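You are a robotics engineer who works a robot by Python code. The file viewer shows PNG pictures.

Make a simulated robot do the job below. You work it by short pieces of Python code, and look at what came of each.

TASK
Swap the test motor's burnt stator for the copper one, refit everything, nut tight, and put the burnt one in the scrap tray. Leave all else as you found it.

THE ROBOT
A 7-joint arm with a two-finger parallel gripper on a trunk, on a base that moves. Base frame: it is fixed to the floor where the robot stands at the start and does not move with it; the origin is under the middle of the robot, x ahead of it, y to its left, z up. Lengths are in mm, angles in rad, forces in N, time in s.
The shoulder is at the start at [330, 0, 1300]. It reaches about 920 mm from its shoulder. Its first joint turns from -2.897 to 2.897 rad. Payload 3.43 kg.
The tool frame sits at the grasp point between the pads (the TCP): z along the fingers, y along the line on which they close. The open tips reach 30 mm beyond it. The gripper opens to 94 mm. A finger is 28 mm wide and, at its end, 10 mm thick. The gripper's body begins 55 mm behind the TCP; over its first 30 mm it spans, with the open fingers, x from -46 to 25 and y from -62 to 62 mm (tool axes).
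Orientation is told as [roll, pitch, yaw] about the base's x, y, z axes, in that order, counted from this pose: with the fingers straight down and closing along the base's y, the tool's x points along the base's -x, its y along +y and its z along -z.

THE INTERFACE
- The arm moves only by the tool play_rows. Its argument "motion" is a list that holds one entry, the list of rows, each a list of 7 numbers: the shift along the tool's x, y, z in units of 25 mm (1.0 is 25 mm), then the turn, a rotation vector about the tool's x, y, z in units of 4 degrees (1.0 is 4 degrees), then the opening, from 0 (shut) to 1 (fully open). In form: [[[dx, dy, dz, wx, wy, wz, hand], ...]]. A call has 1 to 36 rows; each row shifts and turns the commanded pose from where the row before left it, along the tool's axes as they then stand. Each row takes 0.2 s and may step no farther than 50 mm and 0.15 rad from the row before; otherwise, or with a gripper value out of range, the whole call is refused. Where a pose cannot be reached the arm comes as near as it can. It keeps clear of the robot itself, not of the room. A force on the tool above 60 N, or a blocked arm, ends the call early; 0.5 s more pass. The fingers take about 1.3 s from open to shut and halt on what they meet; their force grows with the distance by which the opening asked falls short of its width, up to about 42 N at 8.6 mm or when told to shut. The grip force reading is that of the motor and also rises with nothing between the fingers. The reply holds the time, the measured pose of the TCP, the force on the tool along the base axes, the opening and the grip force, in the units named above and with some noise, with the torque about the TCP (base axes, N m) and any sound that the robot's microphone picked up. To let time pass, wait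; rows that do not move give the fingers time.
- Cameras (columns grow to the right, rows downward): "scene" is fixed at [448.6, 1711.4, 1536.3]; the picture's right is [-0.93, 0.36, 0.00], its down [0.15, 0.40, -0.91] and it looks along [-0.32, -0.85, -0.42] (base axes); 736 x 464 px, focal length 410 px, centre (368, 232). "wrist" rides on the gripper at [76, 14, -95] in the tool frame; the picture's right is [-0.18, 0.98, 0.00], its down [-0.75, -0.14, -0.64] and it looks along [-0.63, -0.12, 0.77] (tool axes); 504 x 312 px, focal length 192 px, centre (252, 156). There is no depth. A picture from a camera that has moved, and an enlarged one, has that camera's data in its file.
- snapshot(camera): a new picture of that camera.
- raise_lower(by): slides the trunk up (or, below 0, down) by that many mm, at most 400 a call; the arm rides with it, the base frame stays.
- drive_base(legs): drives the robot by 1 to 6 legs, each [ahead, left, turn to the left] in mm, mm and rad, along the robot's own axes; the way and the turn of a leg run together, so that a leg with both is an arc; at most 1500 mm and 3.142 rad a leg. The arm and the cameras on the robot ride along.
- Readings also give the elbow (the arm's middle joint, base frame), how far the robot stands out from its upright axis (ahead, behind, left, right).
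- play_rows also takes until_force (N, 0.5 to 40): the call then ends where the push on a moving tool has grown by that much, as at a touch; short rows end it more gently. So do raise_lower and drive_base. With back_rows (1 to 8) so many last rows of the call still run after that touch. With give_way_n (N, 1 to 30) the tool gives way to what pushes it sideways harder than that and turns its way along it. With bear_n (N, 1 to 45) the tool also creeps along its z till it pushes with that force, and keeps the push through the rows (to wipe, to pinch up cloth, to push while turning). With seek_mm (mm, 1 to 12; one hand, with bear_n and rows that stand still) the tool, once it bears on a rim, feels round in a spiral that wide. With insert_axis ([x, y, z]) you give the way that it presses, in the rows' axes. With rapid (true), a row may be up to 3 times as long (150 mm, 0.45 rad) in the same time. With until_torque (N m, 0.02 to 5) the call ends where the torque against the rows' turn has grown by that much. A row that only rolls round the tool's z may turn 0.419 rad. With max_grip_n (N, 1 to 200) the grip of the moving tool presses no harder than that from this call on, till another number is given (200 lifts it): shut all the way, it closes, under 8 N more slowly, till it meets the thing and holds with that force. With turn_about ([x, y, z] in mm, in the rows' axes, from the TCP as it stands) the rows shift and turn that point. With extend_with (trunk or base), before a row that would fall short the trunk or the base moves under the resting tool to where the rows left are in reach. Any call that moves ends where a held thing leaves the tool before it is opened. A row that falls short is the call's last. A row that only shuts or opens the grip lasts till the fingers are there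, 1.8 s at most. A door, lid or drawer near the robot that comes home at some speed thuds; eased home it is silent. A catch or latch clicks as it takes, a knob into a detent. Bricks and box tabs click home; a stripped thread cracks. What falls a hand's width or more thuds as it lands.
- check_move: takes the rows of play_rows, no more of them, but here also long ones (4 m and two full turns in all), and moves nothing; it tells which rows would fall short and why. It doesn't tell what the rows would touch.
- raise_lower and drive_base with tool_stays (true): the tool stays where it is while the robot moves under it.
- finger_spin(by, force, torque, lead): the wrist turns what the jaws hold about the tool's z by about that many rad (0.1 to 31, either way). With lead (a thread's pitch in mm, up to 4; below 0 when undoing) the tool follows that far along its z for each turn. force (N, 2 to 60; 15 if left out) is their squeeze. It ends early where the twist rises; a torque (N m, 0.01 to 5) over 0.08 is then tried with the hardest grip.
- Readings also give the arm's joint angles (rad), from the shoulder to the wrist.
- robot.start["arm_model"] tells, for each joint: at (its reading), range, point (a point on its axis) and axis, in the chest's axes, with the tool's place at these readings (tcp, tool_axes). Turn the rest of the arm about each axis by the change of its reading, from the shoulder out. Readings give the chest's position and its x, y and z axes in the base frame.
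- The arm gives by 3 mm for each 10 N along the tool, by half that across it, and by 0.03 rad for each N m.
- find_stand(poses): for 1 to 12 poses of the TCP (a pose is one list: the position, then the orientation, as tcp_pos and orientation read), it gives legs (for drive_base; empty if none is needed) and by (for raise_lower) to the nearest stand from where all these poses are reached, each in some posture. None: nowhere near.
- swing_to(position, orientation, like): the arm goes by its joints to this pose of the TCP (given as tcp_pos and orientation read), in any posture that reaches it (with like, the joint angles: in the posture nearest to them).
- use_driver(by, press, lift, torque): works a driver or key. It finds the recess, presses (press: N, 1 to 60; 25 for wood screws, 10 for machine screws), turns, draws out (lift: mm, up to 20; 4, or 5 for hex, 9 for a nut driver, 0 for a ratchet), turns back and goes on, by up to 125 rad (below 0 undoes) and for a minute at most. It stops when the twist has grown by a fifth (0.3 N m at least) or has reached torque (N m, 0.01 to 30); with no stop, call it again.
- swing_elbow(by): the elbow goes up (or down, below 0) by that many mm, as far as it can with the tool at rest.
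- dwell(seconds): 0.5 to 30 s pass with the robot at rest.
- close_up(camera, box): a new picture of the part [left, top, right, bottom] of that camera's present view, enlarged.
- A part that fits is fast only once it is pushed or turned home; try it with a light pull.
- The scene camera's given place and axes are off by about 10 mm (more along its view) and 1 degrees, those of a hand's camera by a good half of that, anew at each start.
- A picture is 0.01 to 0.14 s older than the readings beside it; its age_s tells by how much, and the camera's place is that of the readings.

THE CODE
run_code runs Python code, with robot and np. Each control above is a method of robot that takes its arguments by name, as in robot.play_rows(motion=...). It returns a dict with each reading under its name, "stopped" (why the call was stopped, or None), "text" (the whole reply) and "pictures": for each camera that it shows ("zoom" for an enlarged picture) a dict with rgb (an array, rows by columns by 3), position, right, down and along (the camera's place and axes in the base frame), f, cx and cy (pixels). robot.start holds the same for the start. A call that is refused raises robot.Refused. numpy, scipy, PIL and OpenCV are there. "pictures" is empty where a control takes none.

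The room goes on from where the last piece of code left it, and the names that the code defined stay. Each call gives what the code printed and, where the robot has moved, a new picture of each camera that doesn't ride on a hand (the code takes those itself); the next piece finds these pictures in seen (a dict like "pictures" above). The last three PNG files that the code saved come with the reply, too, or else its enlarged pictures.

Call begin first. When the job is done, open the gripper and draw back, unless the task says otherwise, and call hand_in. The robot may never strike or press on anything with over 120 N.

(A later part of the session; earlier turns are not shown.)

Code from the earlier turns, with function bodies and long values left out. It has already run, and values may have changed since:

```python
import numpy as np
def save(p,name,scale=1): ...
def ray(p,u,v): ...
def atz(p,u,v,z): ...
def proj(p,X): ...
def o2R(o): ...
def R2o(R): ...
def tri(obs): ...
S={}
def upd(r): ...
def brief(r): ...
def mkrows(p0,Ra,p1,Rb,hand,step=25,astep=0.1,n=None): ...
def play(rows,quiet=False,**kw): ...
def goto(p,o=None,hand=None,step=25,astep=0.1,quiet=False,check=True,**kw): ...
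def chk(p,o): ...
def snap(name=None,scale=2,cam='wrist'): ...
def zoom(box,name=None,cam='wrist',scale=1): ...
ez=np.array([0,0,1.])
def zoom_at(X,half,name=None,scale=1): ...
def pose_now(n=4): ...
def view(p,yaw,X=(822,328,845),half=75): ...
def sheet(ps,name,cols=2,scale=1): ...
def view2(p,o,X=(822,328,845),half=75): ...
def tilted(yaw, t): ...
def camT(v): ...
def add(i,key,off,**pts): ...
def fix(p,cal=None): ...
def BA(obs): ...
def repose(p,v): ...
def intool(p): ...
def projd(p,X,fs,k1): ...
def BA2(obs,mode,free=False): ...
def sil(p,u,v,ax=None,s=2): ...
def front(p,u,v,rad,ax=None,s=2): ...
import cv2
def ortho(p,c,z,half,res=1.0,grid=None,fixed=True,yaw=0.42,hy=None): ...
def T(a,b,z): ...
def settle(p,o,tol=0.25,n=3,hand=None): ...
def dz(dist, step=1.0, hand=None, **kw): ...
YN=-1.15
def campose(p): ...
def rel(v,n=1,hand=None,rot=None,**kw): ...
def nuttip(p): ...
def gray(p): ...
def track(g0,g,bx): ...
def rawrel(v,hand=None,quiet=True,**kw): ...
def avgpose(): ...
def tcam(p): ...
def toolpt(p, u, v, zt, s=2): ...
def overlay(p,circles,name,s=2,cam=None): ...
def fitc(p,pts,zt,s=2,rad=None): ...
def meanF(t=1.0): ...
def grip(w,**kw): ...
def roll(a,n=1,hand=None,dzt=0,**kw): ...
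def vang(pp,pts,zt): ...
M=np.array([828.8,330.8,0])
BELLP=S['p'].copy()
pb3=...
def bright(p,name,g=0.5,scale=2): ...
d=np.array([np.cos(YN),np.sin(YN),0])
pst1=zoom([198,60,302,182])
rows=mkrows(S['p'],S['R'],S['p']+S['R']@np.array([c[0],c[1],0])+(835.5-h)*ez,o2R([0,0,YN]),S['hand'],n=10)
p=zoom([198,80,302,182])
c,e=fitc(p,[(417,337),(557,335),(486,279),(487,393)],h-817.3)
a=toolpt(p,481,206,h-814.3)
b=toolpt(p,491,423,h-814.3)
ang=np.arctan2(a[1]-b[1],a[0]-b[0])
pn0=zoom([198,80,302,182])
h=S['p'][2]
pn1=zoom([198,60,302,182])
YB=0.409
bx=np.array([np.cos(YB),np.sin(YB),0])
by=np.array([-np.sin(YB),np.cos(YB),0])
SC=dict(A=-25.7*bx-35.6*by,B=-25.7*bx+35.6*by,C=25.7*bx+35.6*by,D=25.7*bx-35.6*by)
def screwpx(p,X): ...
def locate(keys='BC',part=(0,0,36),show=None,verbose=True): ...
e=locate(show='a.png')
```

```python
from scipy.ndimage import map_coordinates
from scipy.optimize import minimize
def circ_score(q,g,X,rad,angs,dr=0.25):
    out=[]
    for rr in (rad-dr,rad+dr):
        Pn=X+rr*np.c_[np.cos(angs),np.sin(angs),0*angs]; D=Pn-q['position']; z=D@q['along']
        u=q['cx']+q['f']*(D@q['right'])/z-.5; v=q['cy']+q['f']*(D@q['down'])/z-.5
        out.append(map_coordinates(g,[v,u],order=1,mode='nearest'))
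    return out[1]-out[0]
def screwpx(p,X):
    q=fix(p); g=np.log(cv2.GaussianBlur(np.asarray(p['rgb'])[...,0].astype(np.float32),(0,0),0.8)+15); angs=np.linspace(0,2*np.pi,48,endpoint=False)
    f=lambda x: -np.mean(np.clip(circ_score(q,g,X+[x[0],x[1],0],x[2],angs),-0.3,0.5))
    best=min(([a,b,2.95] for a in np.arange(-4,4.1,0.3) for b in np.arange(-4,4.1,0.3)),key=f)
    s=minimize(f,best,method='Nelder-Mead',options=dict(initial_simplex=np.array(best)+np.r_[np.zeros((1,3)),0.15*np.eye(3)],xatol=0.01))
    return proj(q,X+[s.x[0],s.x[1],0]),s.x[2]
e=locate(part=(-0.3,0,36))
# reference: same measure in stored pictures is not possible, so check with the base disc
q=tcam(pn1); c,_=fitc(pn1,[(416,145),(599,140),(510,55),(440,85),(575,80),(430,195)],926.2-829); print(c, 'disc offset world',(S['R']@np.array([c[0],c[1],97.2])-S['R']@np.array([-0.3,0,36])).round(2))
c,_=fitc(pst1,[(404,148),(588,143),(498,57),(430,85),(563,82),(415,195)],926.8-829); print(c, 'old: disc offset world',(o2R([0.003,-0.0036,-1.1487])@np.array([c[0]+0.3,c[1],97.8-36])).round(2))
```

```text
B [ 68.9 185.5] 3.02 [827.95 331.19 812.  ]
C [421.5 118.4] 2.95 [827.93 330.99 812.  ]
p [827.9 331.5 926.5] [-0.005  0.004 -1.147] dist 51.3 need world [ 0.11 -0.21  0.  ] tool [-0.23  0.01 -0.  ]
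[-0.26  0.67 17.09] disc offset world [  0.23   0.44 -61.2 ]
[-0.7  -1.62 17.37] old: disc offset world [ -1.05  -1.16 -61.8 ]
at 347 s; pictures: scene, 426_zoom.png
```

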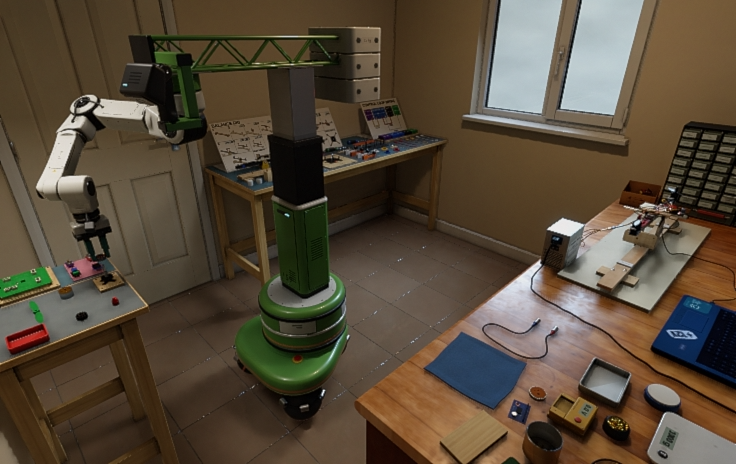

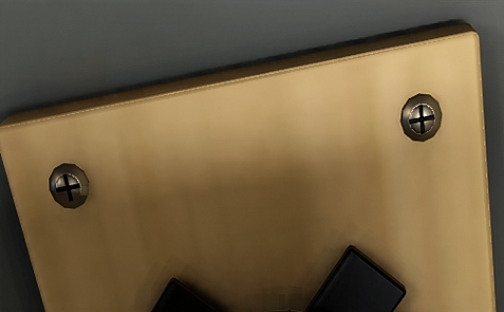

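```python
r=dz(-12,2,until_force=3); e=locate(part=(-0.3,0,36))
if not r['stopped'] and np.linalg.norm(e)<1.8:
    r=rel(e+(889-S['p'][2])*ez,n=16,until_force=3); e=locate(part=(-0.3,0,36))
p=zoom([198,60,302,182]); bright(p,'b.png',0.7); ps=zoom([85,240,135,295],'c.png',cam='scene')
```

```text
t 348.7 p [827.4 331.  914.9] o [-0.006  0.003 -1.147] F [0.6 0.1 0. ] T [ 0.01  0.01 -0.01] w 27.6 gf 20.4 stop None
   > joints allow a turn about the tool's z of: [4.189, -2.443]
B [ 65.6 185.7] 3.04 [827.77 329.89 812.  ]
C [423.2 117.8] 2.96 [827.81 329.83 812.  ]
p [827.3 332.1 914.9] [-0.006  0.004 -1.147] dist 51.41 need world [ 0.64 -2.    0.  ] tool [-2.09 -0.24 -0.01]
at 349 s; pictures: scene, b.png, c.png
```

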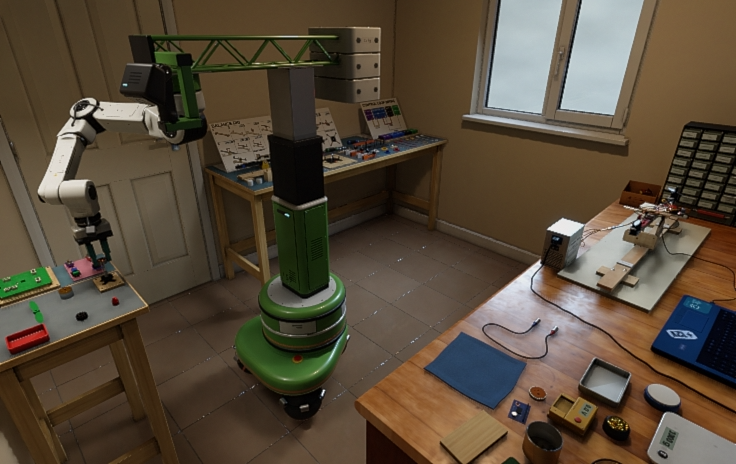

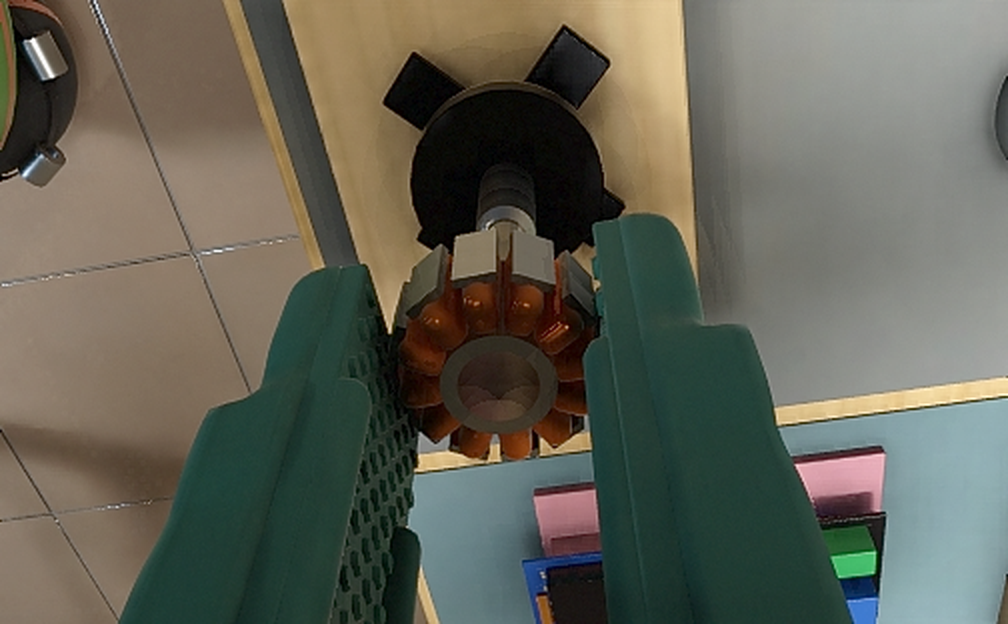

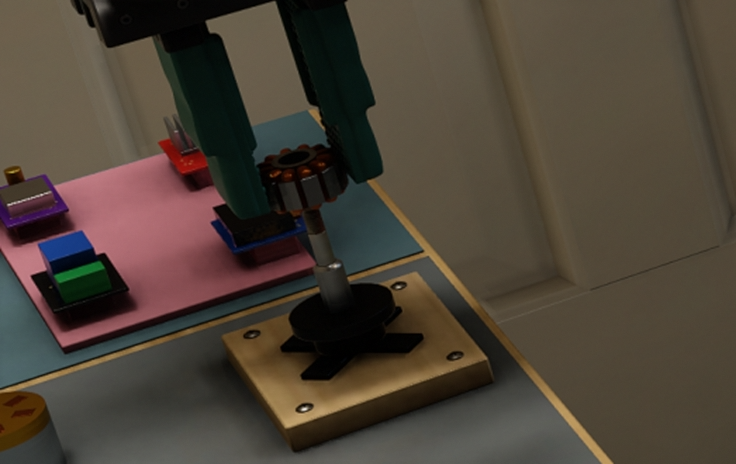

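```python
r=rel(e*0.8-2.5*ez,n=3,until_force=3,quiet=True); e=locate(part=(-0.3,0,36))
if not r['stopped'] and np.linalg.norm(e)<1.8:
    r=rel(e*0.7+(889-S['p'][2])*ez,n=16,until_force=3); e=locate(part=(-0.3,0,36))
p=zoom([198,60,302,182]); bright(p,'b.png',0.7); ps=zoom([85,240,135,295],'c.png',cam='scene')
```

```text
B [ 76.1 181.9] 2.92 [828.38 330.84 812.  ]
C [435.  113.3] 2.95 [828.34 330.77 812.  ]
p [828.9 331.3 913. ] [-0.006  0.003 -1.147] dist 51.33 need world [-0.45 -0.28  0.  ] tool [-0.07 -0.53  0.  ]
t 354.2 p [830.9 330.6 889.8] o [-0.006  0.003 -1.147] F [ 0.3 -0.1  0.3] T [-0.01 -0.01 -0.01] w 27.6 gf 20.0 stop None
   > joints allow a turn about the tool's z of: [4.189, -2.443]
B [ 68.9 187.2] 2.99 [829.22 330.86 812.  ]
C [438.  116.5] 2.95 [829.07 330.93 812.  ]
p [830.6 330.8 889. ] [-0.005  0.004 -1.146] dist 51.29 need world [-1.31  0.29  0.  ] tool [ 0.8  -1.07  0.01]
at 355 s; pictures: scene, b.png, c.png
```

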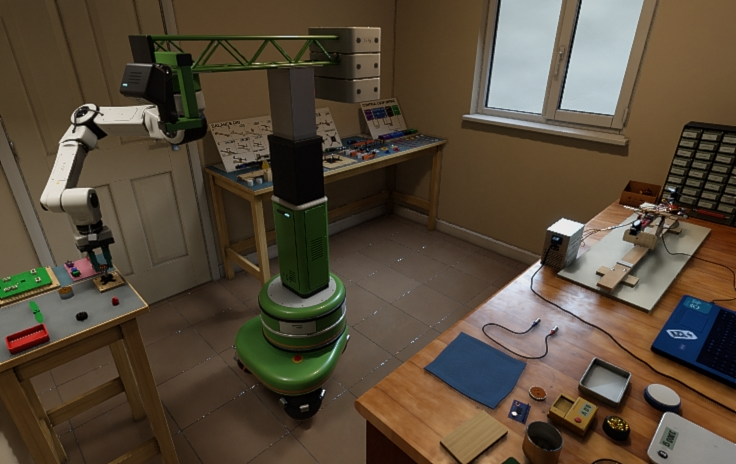

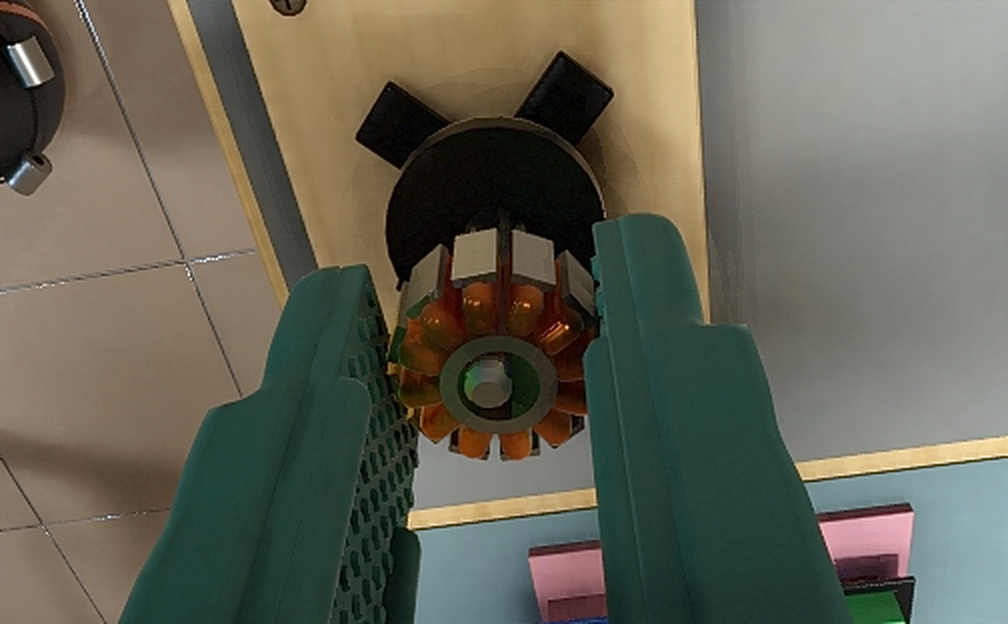

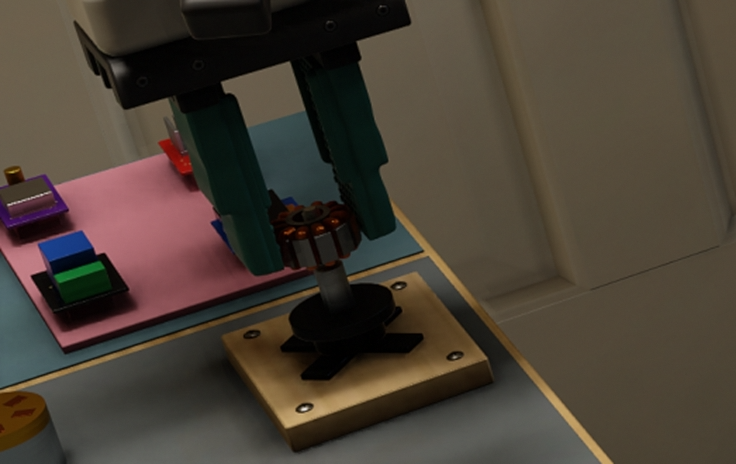

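```python
r=rel(e*0.9-2.5*ez,n=3,until_force=3,quiet=True); e=locate(part=(-0.3,0,36))
r=rel(e*0.5-8*ez,n=10,until_force=5); e=locate(part=(-0.3,0,36))
if not r['stopped']:
    r=dz(-18,0.6,until_force=6); e=locate(part=(-0.3,0,36))
print(meanF())
pn2=zoom([198,80,302,182]); bright(pn2,'b.png',0.7); ps=zoom([85,240,135,295],'c.png',cam='scene')
```

```text
B [ 63.4 182.7] 2.98 [828.36 331.14 812.  ]
C [435.  113.3] 2.95 [828.22 331.05 812.  ]
p [828.  331.3 885.9] [-0.006  0.004 -1.146] dist 51.24 need world [0.39 0.01 0.  ] tool [-0.15  0.36 -0.  ]
t 358.5 p [828.6 330.8 879.4] o [-0.004  0.003 -1.147] F [1.8 0.4 0.4] T [ 0.   -0.08 -0.02] w 27.6 gf 20.5 stop None
   > joints allow a turn about the tool's z of: [4.363, -2.618]
B [ 57.7 190.9] 3.04 [828.41 330.46 812.  ]
C [432.9 121.2] 2.99 [828.38 330.4  812.  ]
p [828.2 331.  879.3] [-0.004  0.003 -1.146] dist 51.35 need world [ 0.25 -0.29  0.  ] tool [-0.36  0.11 -0.  ]
t 364.8 p [827.7 330.5 865.7] o [-0.004  0.001 -1.147] F [-0.8 -1.9  0.4] T [ 0.01 -0.01  0.02] w 27.6 gf 19.8 stop stopped in row 26: the force on the tool changed by as much as was asked; the commanded pose now lies on the row's line, as far along as the tool got
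   > joints allow a turn about the tool's z of: [4.363, -2.618]
   > stopped in row 26: the force on the tool changed by as much as was asked; the commanded pose now lies on the row's line, as far along as the tool got
B [ 46.5 192.1] 3.06 [827.55 330.17 812.  ]
C [430.  122.2] 2.96 [827.54 330.07 812.  ]
p [827.2 330.8 866.5] [-0.004  0.001 -1.146] dist 51.35 need world [ 0.32 -0.38  0.  ] tool [-0.48  0.14 -0.  ]
[-0.6  -0.02  1.02]
at 366 s; pictures: scene, b.png, c.png
```

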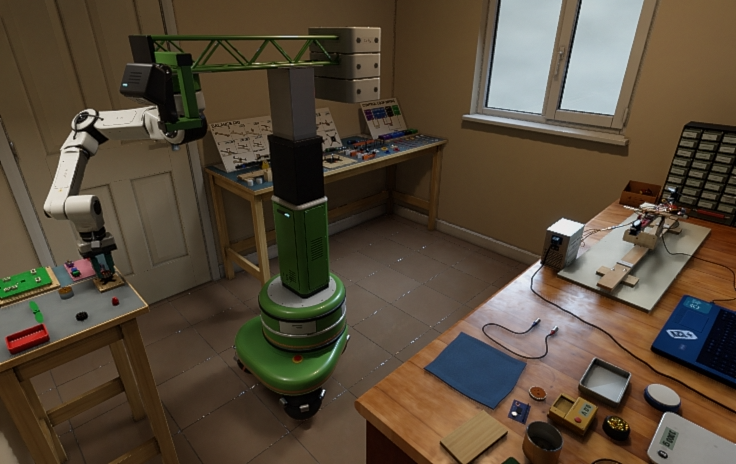

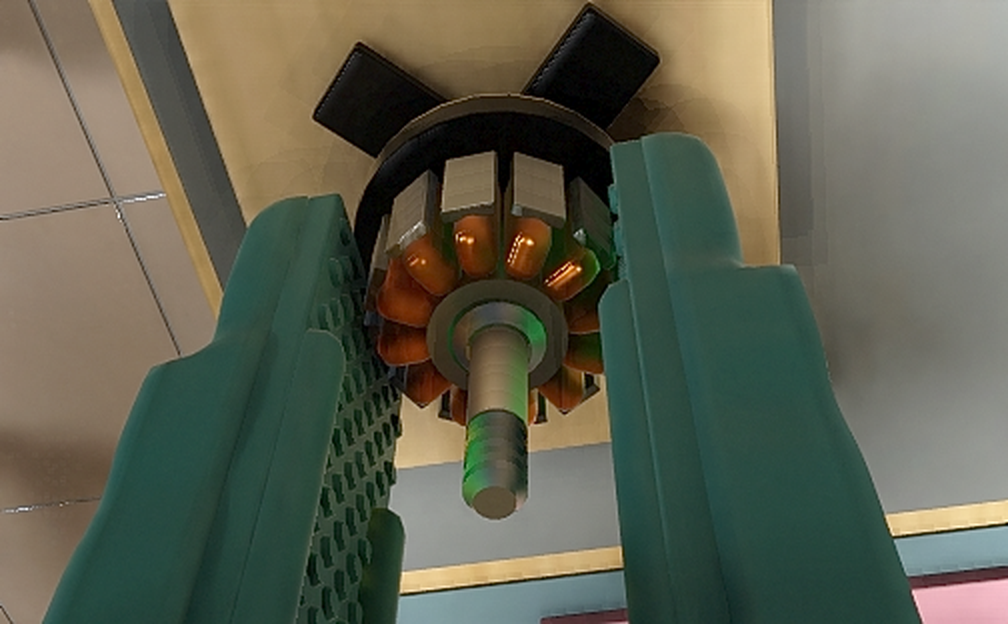

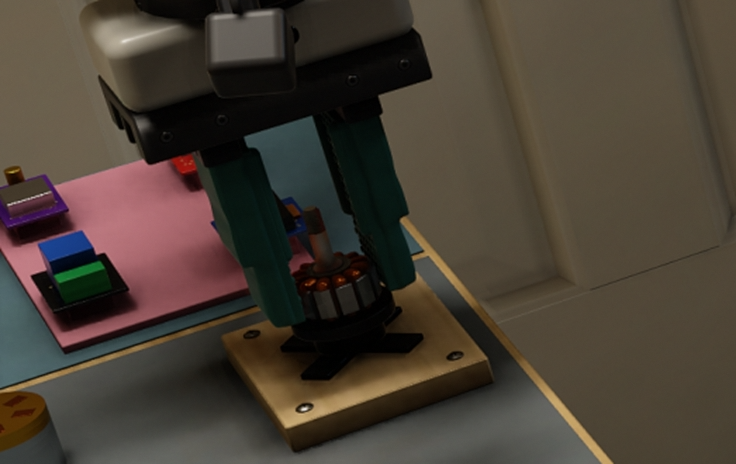

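```python
r=dz(-1.8,0.6); print(meanF(0.5)); r=dz(1.5,0.8,quiet=True)
grip(44); dz(58,10,quiet=True)
goto(M+[0,0,925]-30*d,[0,0,YN],quiet=True,hand=60/94)
goto(M+[0,0,890]-65*d,tilted(YN,0.5),quiet=True); print(avgpose())
zs3=zoom_at(M+[0,0,845],48); bright(zs3,'a.png',0.6)
goto(M+[0,0,925]-30*d,[0,0,YN],quiet=True,hand=48/94)
goto(BELLP+[0,0,70],[0,0,YN],quiet=True)
goto(BELLP+[0,0,1],[0,0,YN],step=10,until_force=4); print(avgpose())
p=zoom([198,90,302,182],'b.png',scale=2); h=S['p'][2]
```

```text
t 366.9 p [827.7 330.5 865.7] o [ 0.     0.003 -1.145] F [-0.6  0.1  4.2] T [-0.03 -0.04  0.01] w 27.6 gf 19.7 stop None
   > joints allow a turn about the tool's z of: [4.363, -2.618]
[-0.67 -0.15  3.94]
t 369.1 p [828.1 330.5 865.4] o [-0.001  0.003 -1.145] F [0.  0.  0.2] T [ 0.    0.01 -0.01] w 43.6 gf 0.0 stop None
   > mean force: [-0.21, -0.13, 0.31]
   > joints allow a turn about the tool's z of: [4.363, -2.618]
(array([802.0206213 , 390.58808276, 890.4999759 ]), array([-0.00352205, -0.49659875, -1.1497394 ]))
t 379.6 p [939.2 364.  837.5] o [-0.002  0.006 -1.15 ] F [ 0.9 -0.4  0.1] T [ 0.02  0.01 -0.01] w 47.5 gf 0.2 stop None
   > joints allow a turn about the tool's z of: [4.712, -2.094]
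(array([938.9929591 , 363.53292464, 838.15418328]), array([-0.00072486,  0.00378042, -1.14975555]))
at 380 s; pictures: scene, a.png, b.png
```

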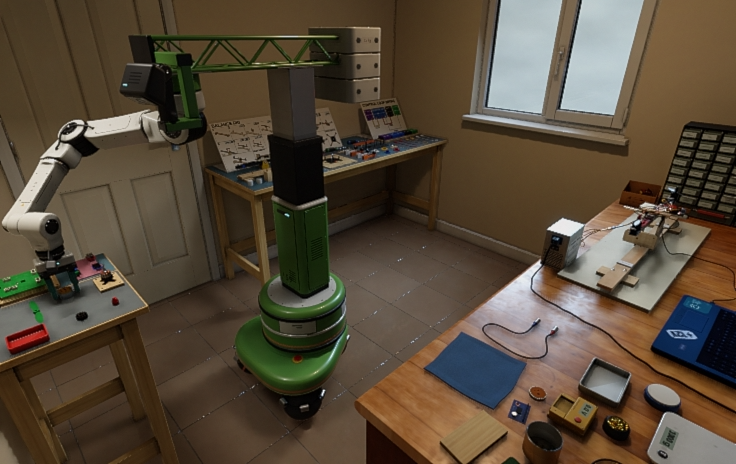

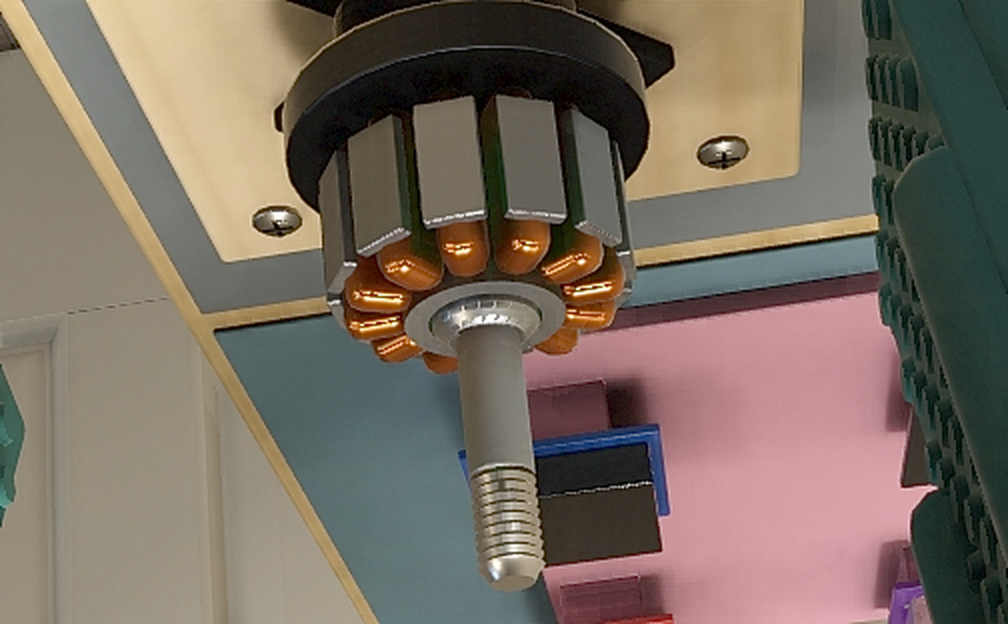

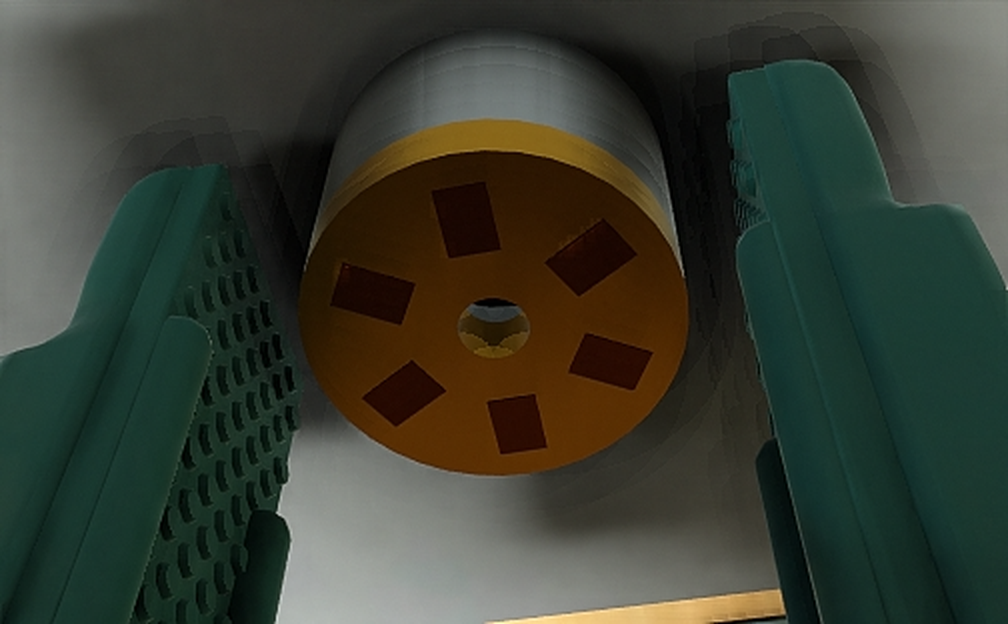

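```python
ZT=799.4
print(fitc(pb3,[(301,328),(688,328),(493,173),(500,491),(350,228),(640,228),(355,432),(640,432)],838.4-ZT-25.8), fitc(pb3,[(459,347),(530,347),(494,317),(494,377)],838.4-ZT-25.8))
c,e=fitc(p,[(458,328),(529,328),(493,298),(493,358)],h-ZT-25.8); print(c)
rawrel([c[0]+0.3,c[1],0]); grip(0,max_grip_n=30); print(avgpose()); hB=S['p'][2]
pb4=zoom([198,90,302,182],'a.png',scale=2)
dz(10,2,quiet=True); dz(85,12,quiet=True)
goto(M+[0,0,935],[0,0,YN],step=15,quiet=True)
dz(-12,3,until_force=3,quiet=True)
e=locate(part=(0,0,39))
pb5=zoom([198,90,302,182],'b.png',scale=2); ps=zoom([85,240,135,295],'c.png',cam='scene')
```

```text
(array([-0.79, -0.11, 17.21]), array([ 0.29,  0.13, -0.05,  0.32, -0.1 ,  0.03, -0.35, -0.27])) (array([-1.03, -0.26,  3.26]), array([-0.05, -0.04,  0.05,  0.04]))
[1.18 0.09 3.2 ]
t 382.0 p [939.  364.7 837.8] o [-0.002  0.004 -1.15 ] F [-0.7  0.9  0.5] T [0.   0.01 0.03] w 34.8 gf 26.9 stop None
   > mean force: [-0.17, 0.0, 0.38]
   > joints allow a turn about the tool's z of: [4.712, -2.094]
(array([937.83027927, 365.63812568, 838.2119778 ]), array([-0.00133026,  0.00538024, -1.14947913]))
B [ 69.1 189.4] 2.98 [828.   331.08 812.  ]
C [422.3 119.9] 2.95 [827.9  330.97 812.  ]
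p [828.6 332.1 921.2] [ 0.001 -0.001 -1.15 ] dist 51.26 need world [-0.72 -1.02  0.  ] tool [-0.64 -1.07  0.  ]
at 390 s; pictures: scene, a.png, b.png, c.png
```

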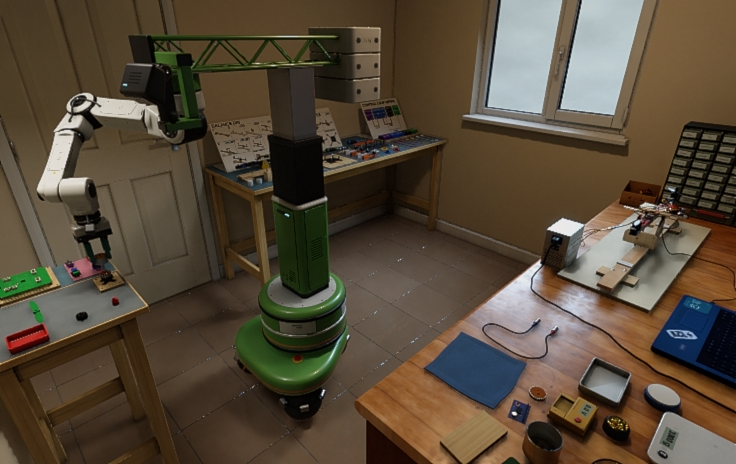

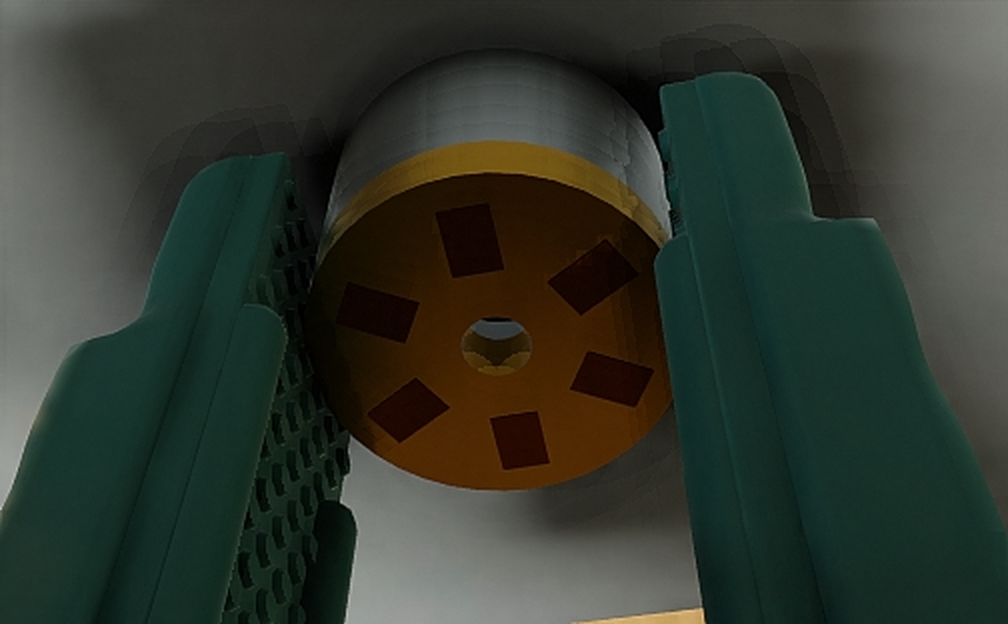

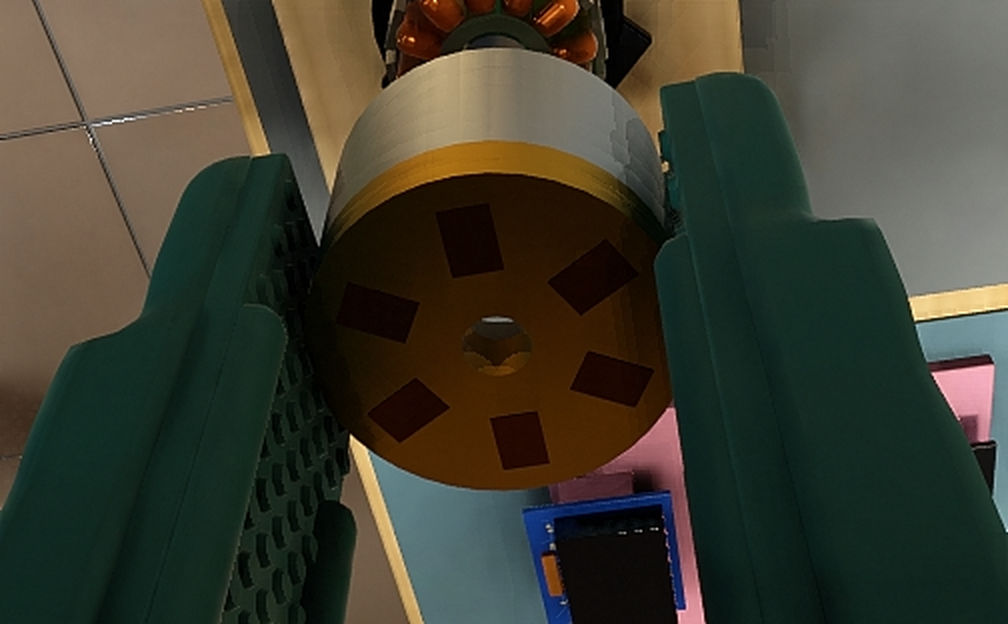

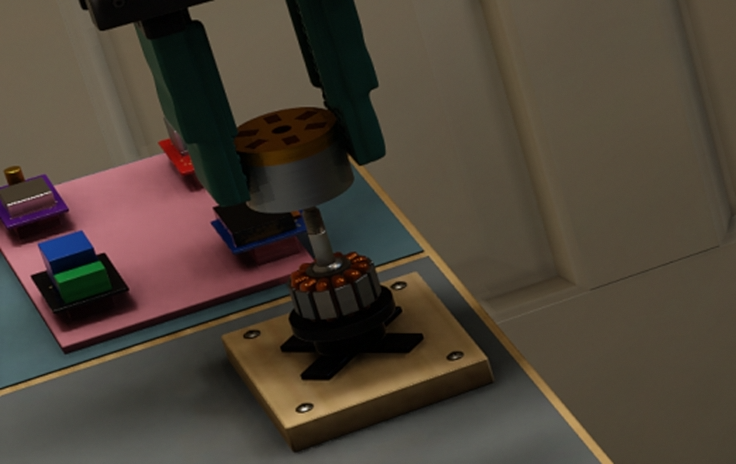

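```python
PB=(-1.1,0.1,19)
e=locate(part=PB)
r=rel(e*0.8+(903-S['p'][2])*ez,n=10,until_force=3,quiet=True); print(r['stopped']); e=locate(part=PB)
r=rel(e*0.8-4*ez,n=4,until_force=3,quiet=True); print(r['stopped']); e=locate(part=PB)
r=rel(e*0.8-3*ez,n=4,until_force=3,quiet=True); print(r['stopped']); e=locate(part=PB)
pb5=zoom([198,70,302,182],'b.png',scale=2); ps=zoom([85,240,135,295],'c.png',cam='scene')
```

```text
B [ 68.3 189. ] 3.07 [827.88 331.05 812.  ]
C [422.3 119.8] 2.95 [827.9  330.92 812.  ]
p [828.6 332.  921.2] [ 0.001 -0.001 -1.15 ] dist 51.36 need world [-1.29 -0.05  0.  ] tool [ 0.48 -1.2  -0.  ]
None
B [ 72.4 189.9] 3.02 [828.82 331.14 812.  ]
C [435.3 118.4] 2.92 [828.6  331.03 812.  ]
p [828.  330.8 902.9] [ 0.001 -0.001 -1.151] dist 51.15 need world [0.17 1.28 0.  ] tool [ 1.1   0.68 -0.  ]
None
B [ 62.5 184.6] 2.99 [828.81 330.42 812.  ]
C [426.7 113.6] 2.95 [828.51 330.25 812.  ]
p [828.2 330.9 899. ] [ 0.    -0.001 -1.15 ] dist 51.05 need world [-0.07  0.4   0.  ] tool [ 0.4  0.1 -0. ]
None
B [ 58.5 188.2] 3.06 [828.13 330.82 812.  ]
C [426.2 116.4] 2.95 [828.09 330.88 812.  ]
p [827.5 332.8 896.7] [ 0.    -0.001 -1.15 ] dist 51.39 need world [ 0.05 -1.    0.  ] tool [-0.94 -0.37  0.  ]
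at 397 s; pictures: scene, b.png, c.png
```

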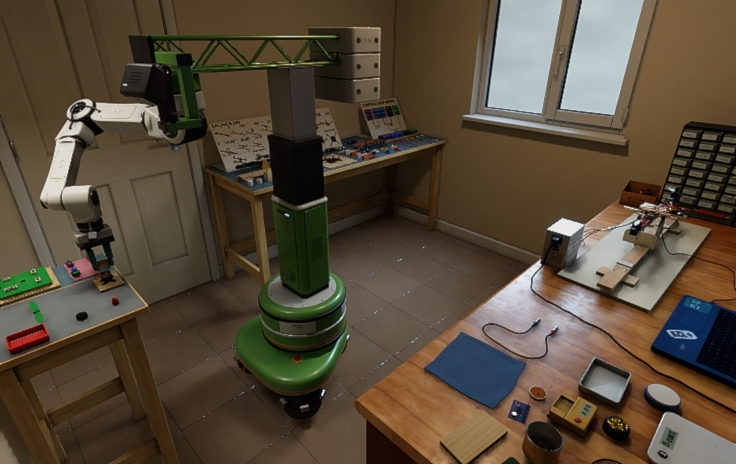

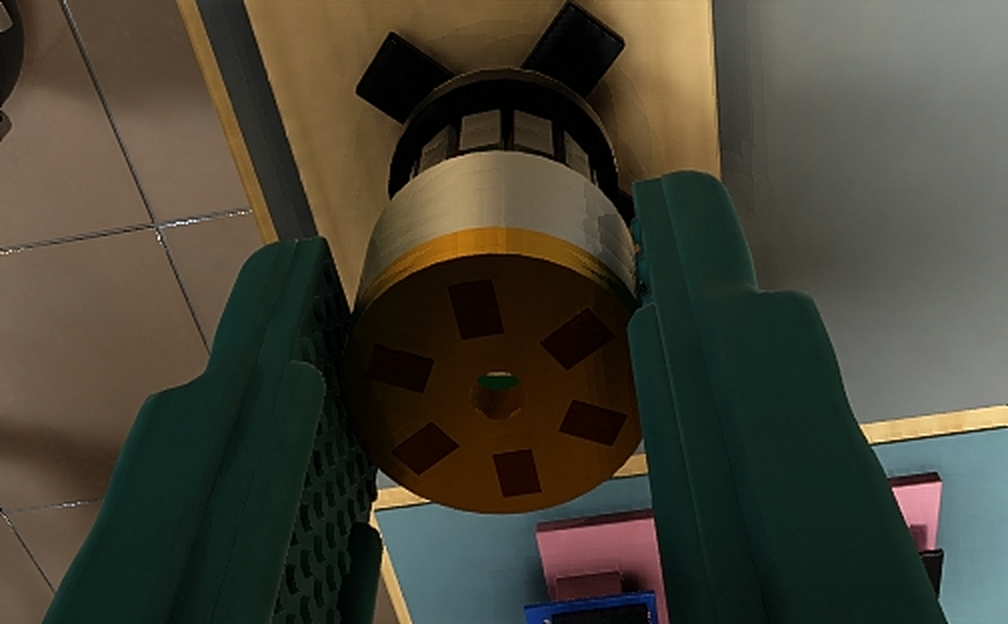

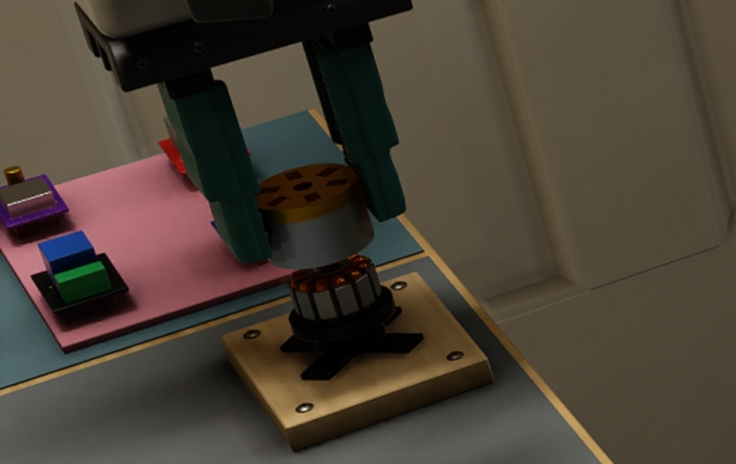

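```python
r=rel(e*0.6-2*ez,n=3,until_force=3,quiet=True); print(r['stopped']); e=locate(part=PB)
r=rel(e*0.4-9*ez,n=15,until_force=5); e=locate(part=PB)
pb5=zoom([198,70,302,182],'b.png',scale=2)
```

```text
None
B [ 66.9 188.4] 3.04 [828.76 330.82 812.  ]
C [432.5 117.5] 2.96 [828.5 330.7 812. ]
p [828.  331.7 894.2] [ 0.    -0.002 -1.15 ] dist 51.11 need world [0.06 0.04 0.  ] tool [ 0.02  0.07 -0.  ]
t 401.4 p [827.4 331.6 885.9] o [-0.002 -0.001 -1.151] F [ 0.2  0.  -0.5] T [ 0.01  0.   -0.01] w 34.8 gf 27.1 stop None
   > joints allow a turn about the tool's z of: [4.363, -2.618]
B [ 68.5 185.2] 2.95 [828.59 331.15 812.  ]
C [440.6 112.9] 3.05 [828.44 331.15 812.  ]
p [827.8 332.1 885.8] [-0.001 -0.001 -1.15 ] dist 51.26 need world [0.18 0.01 0.  ] tool [-0.06  0.17 -0.  ]
at 402 s; pictures: scene, b.png
```

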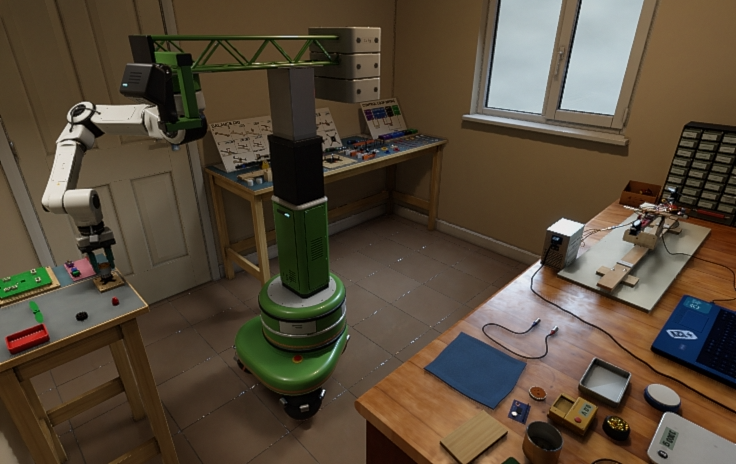

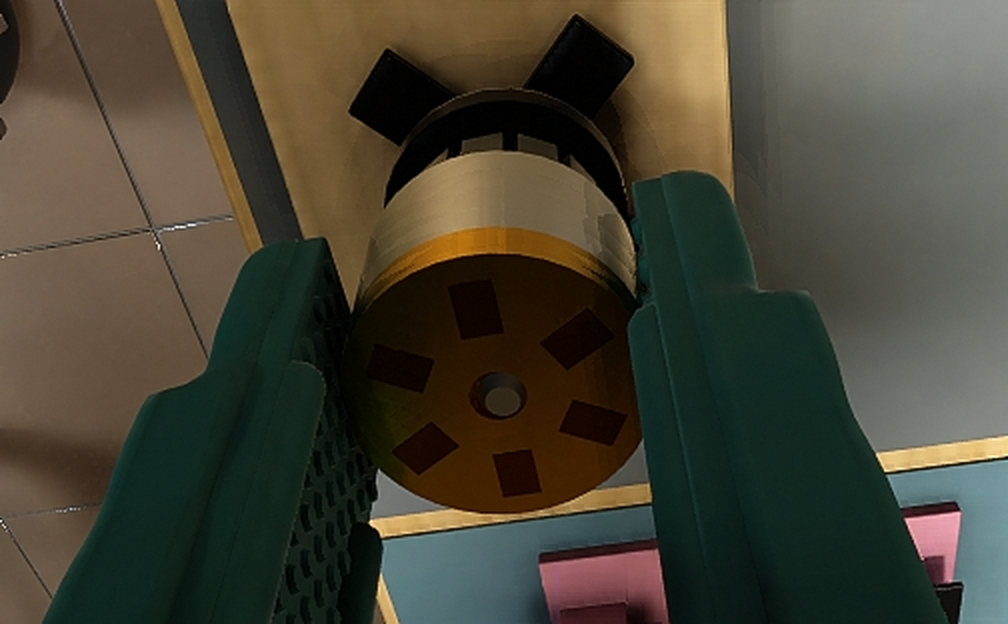

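```python
r=rel(e*0.5-22*ez,n=32,until_force=6); e=locate(part=PB); print(meanF(0.5))
pb6=zoom([198,90,302,182],'b.png',scale=2); ps=zoom([85,240,135,295],'c.png',cam='scene')
```

```text
t 404.3 p [828.2 332.9 882.3] o [-0.002 -0.001 -1.151] F [-0.5 -0.1  0.3] T [0.02 0.04 0.04] w 34.8 gf 27.3 stop stopped in row 9: the force on the tool changed by as much as was asked; the commanded pose now lies on the row's line, as far along as the tool got
   > joints allow a turn about the tool's z of: [4.363, -2.618]
   > stopped in row 9: the force on the tool changed by as much as was asked; the commanded pose now lies on the row's line, as far along as the tool got
B [ 69.7 196.6] 3.02 [829.21 331.03 812.  ]
C [441.2 126.8] 2.95 [829.06 330.76 812.  ]
p [828.5 332.1 882. ] [ 0.001 -0.001 -1.15 ] dist 51.15 need world [ 0.12 -0.28  0.  ] tool [-0.31 -0.01  0.  ]
[-0.29  0.    1.24]
at 405 s; pictures: scene, b.png, c.png
```

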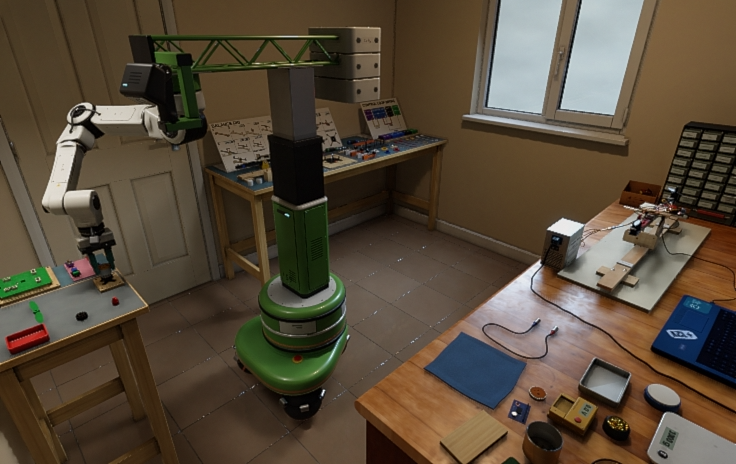

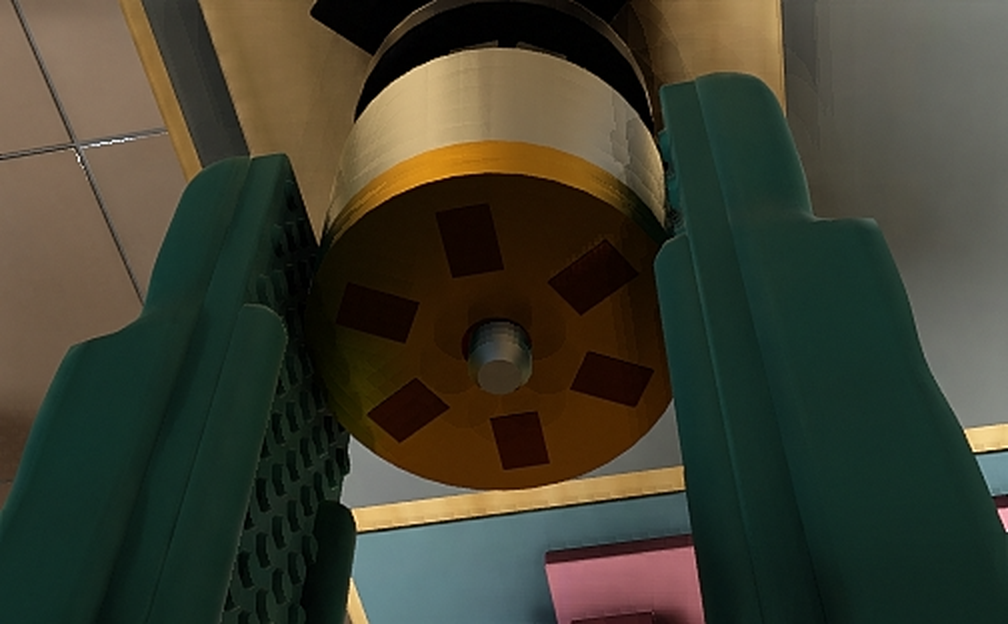

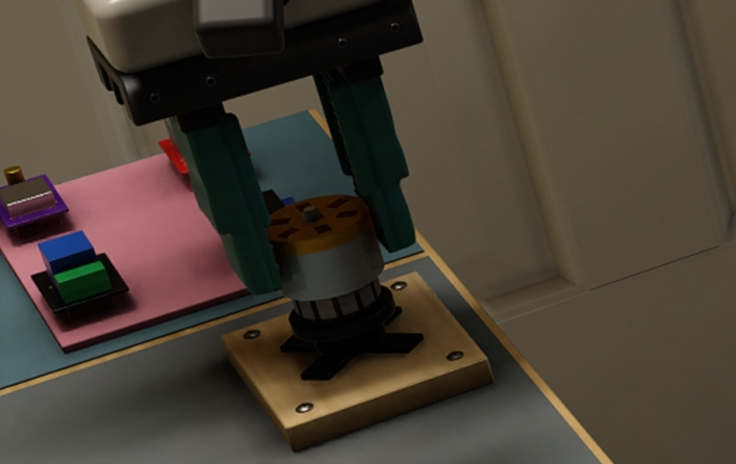

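```python
def meanFT(n=6):
    Fs=[];Ts=[]
    for i in range(n):
        Fs.append(meanF(0.5)); Ts.append(S['r']['torque'])
    return S['R'].T@np.mean(Fs,0),S['R'].T@np.mean(Ts,0)
print(meanFT(8))
r=dz(-1.5,0.5); Ft,Tt=meanFT(10); print(Ft,Tt)
e=locate(part=PB)
```

```text
(array([ 0.14535943, -0.20842374, -1.05139589]), array([ 0.00596423, -0.00417892, -0.00750597]))
t 410.0 p [828.2 332.9 882.3] o [ 0.    -0.001 -1.151] F [-0.8 -0.3  3.9] T [-0.03 -0.03  0.03] w 34.8 gf 27.9 stop None
   > joints allow a turn about the tool's z of: [4.363, -2.618]
[-0.10389949 -0.61738699 -3.84289802] [ 0.00411271 -0.02882941  0.00599589]
B [ 69.9 196.7] 2.99 [829.23 331.07 812.  ]
C [441.4 125.3] 2.94 [829.02 330.98 812.  ]
p [828.6 332.2 882.1] [ 0.001 -0.001 -1.15 ] dist 51.17 need world [-0.01 -0.24  0.  ] tool [-0.21 -0.1   0.  ]
at 416 s; pictures: scene, 567_zoom.png
```

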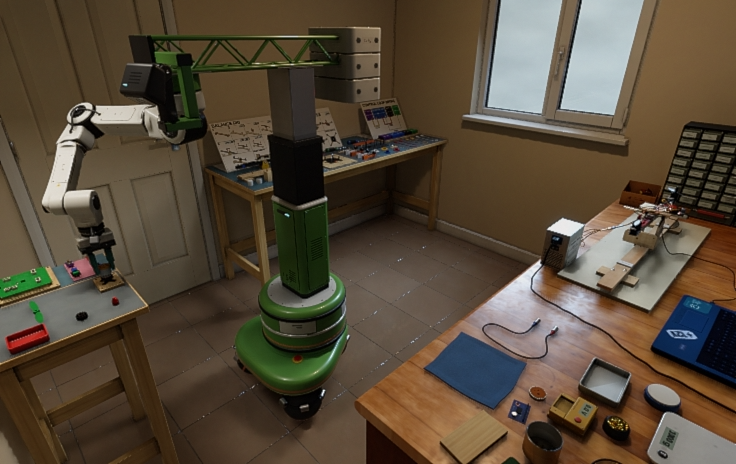

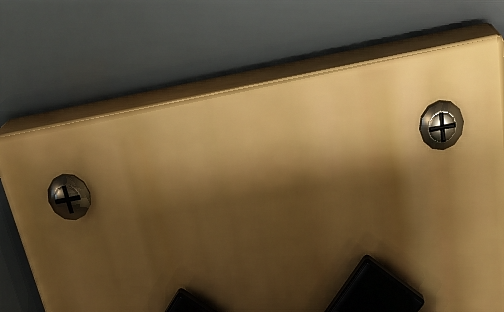

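```python
r=play([[-0.2/25,0.17/25,0,0,0,0,0]]*3); print(meanFT(3)); e=locate(part=PB)
r=dz(-4,0.5,until_force=4); print(meanFT(3)); e=locate(part=PB)
pb6=zoom([198,90,302,182],'b.png',scale=2)
```

```text
t 416.4 p [828.5 333.  882.3] o [-0.002 -0.001 -1.151] F [-0.7 -0.7  4.7] T [-0.01  0.03 -0.01] w 34.8 gf 26.9 stop None
   > joints allow a turn about the tool's z of: [4.363, -2.618]
(array([ 0.37743706, -0.8273551 ,  0.45794508]), array([ 0.03418805, -0.00299236, -0.0000282 ]))
B [ 67.7 195.1] 3.03 [828.66 330.68 812.  ]
C [438.9 123.4] 2.91 [828.29 330.53 812.  ]
p [828.5 331.4 880.3] [ 0.    -0.002 -1.151] dist 51.01 need world [-0.61  0.17  0.  ] tool [ 0.4  -0.49 -0.  ]
t 420.4 p [829.2 331.5 877.1] o [-0.002 -0.001 -1.151] F [-0.3 -0.9 -0.3] T [-0.01  0.01 -0.02] w 34.8 gf 27.2 stop None
   > joints allow a turn about the tool's z of: [4.363, -2.618]
(array([ 0.47241117, -0.19019397,  0.31324209]), array([0.01691152, 0.01120867, 0.00662735]))
B [ 61.3 190.6] 2.98 [828.89 330.8  812.  ]
C [435.5 119.1] 2.95 [828.56 330.6  812.  ]
p [828.7 331.4 876.7] [-0.001 -0.001 -1.151] dist 51.01 need world [-0.54  0.25  0.  ] tool [ 0.45 -0.39 -0.  ]
at 422 s; pictures: scene, b.png
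```

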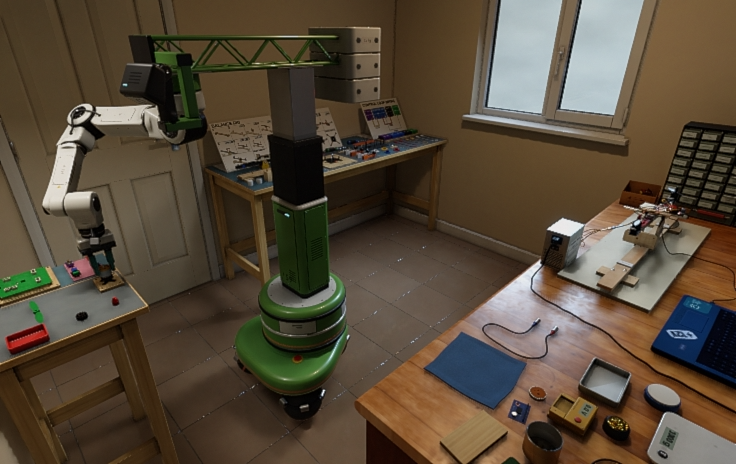

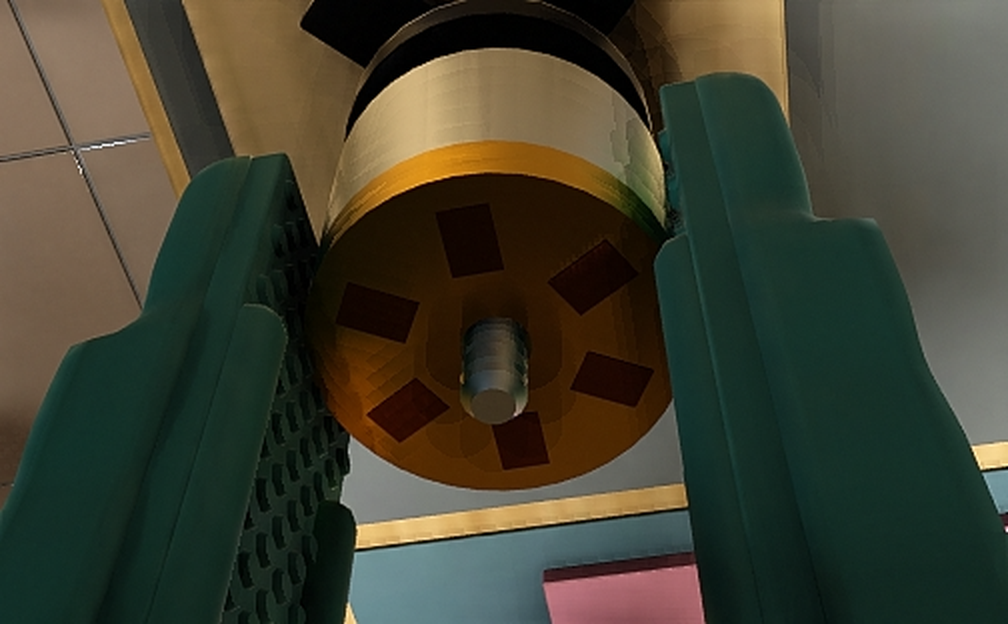

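```python
r=rel(e*0.3-13*ez,n=26,until_force=5); e=locate(part=PB); print(meanF(0.5))
r=dz(-1.5,0.5); print(meanF(0.5)); e=locate(part=PB)
pb6=zoom([198,90,302,182],'b.png',scale=2); ps=zoom([85,240,135,295],'c.png',cam='scene')
```

```text
t 427.2 p [829.2 331.2 868.7] o [ 0.001  0.    -1.151] F [-0.6  1.2  2. ] T [ 0.03  0.05 -0.01] w 34.8 gf 26.9 stop stopped in row 22: the force on the tool changed by as much as was asked; the commanded pose now lies on the row's line, as far along as the tool got
   > joints allow a turn about the tool's z of: [4.363, -2.618]
   > stopped in row 22: the force on the tool changed by as much as was asked; the commanded pose now lies on the row's line, as far along as the tool got
B [ 63.3 195.9] 2.95 [829.38 330.48 812.  ]
C [441.4 122.9] 2.95 [829.01 330.46 812.  ]
p [828.9 331.  868.6] [ 0.003 -0.    -1.15 ] dist 51.05 need world [-0.27  0.37  0.  ] tool [ 0.45 -0.1  -0.  ]
[0.78 2.55 0.81]
t 428.9 p [829.1 331.1 868.7] o [ 0.003  0.    -1.151] F [-0.1  0.5  4.9] T [0.06 0.05 0.  ] w 34.8 gf 26.8 stop None
   > joints allow a turn about the tool's z of: [4.363, -2.618]
[-0.22  0.64  4.01]
B [ 63.  195.3] 3.02 [829.34 330.53 812.  ]
C [442.3 123.2] 2.95 [829.15 330.46 812.  ]
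p [829.  331.1 868.6] [ 0.001 -0.    -1.15 ] dist 51.2 need world [-0.29  0.32  0.  ] tool [ 0.41 -0.14 -0.  ]
at 430 s; pictures: scene, b.png, c.png
```

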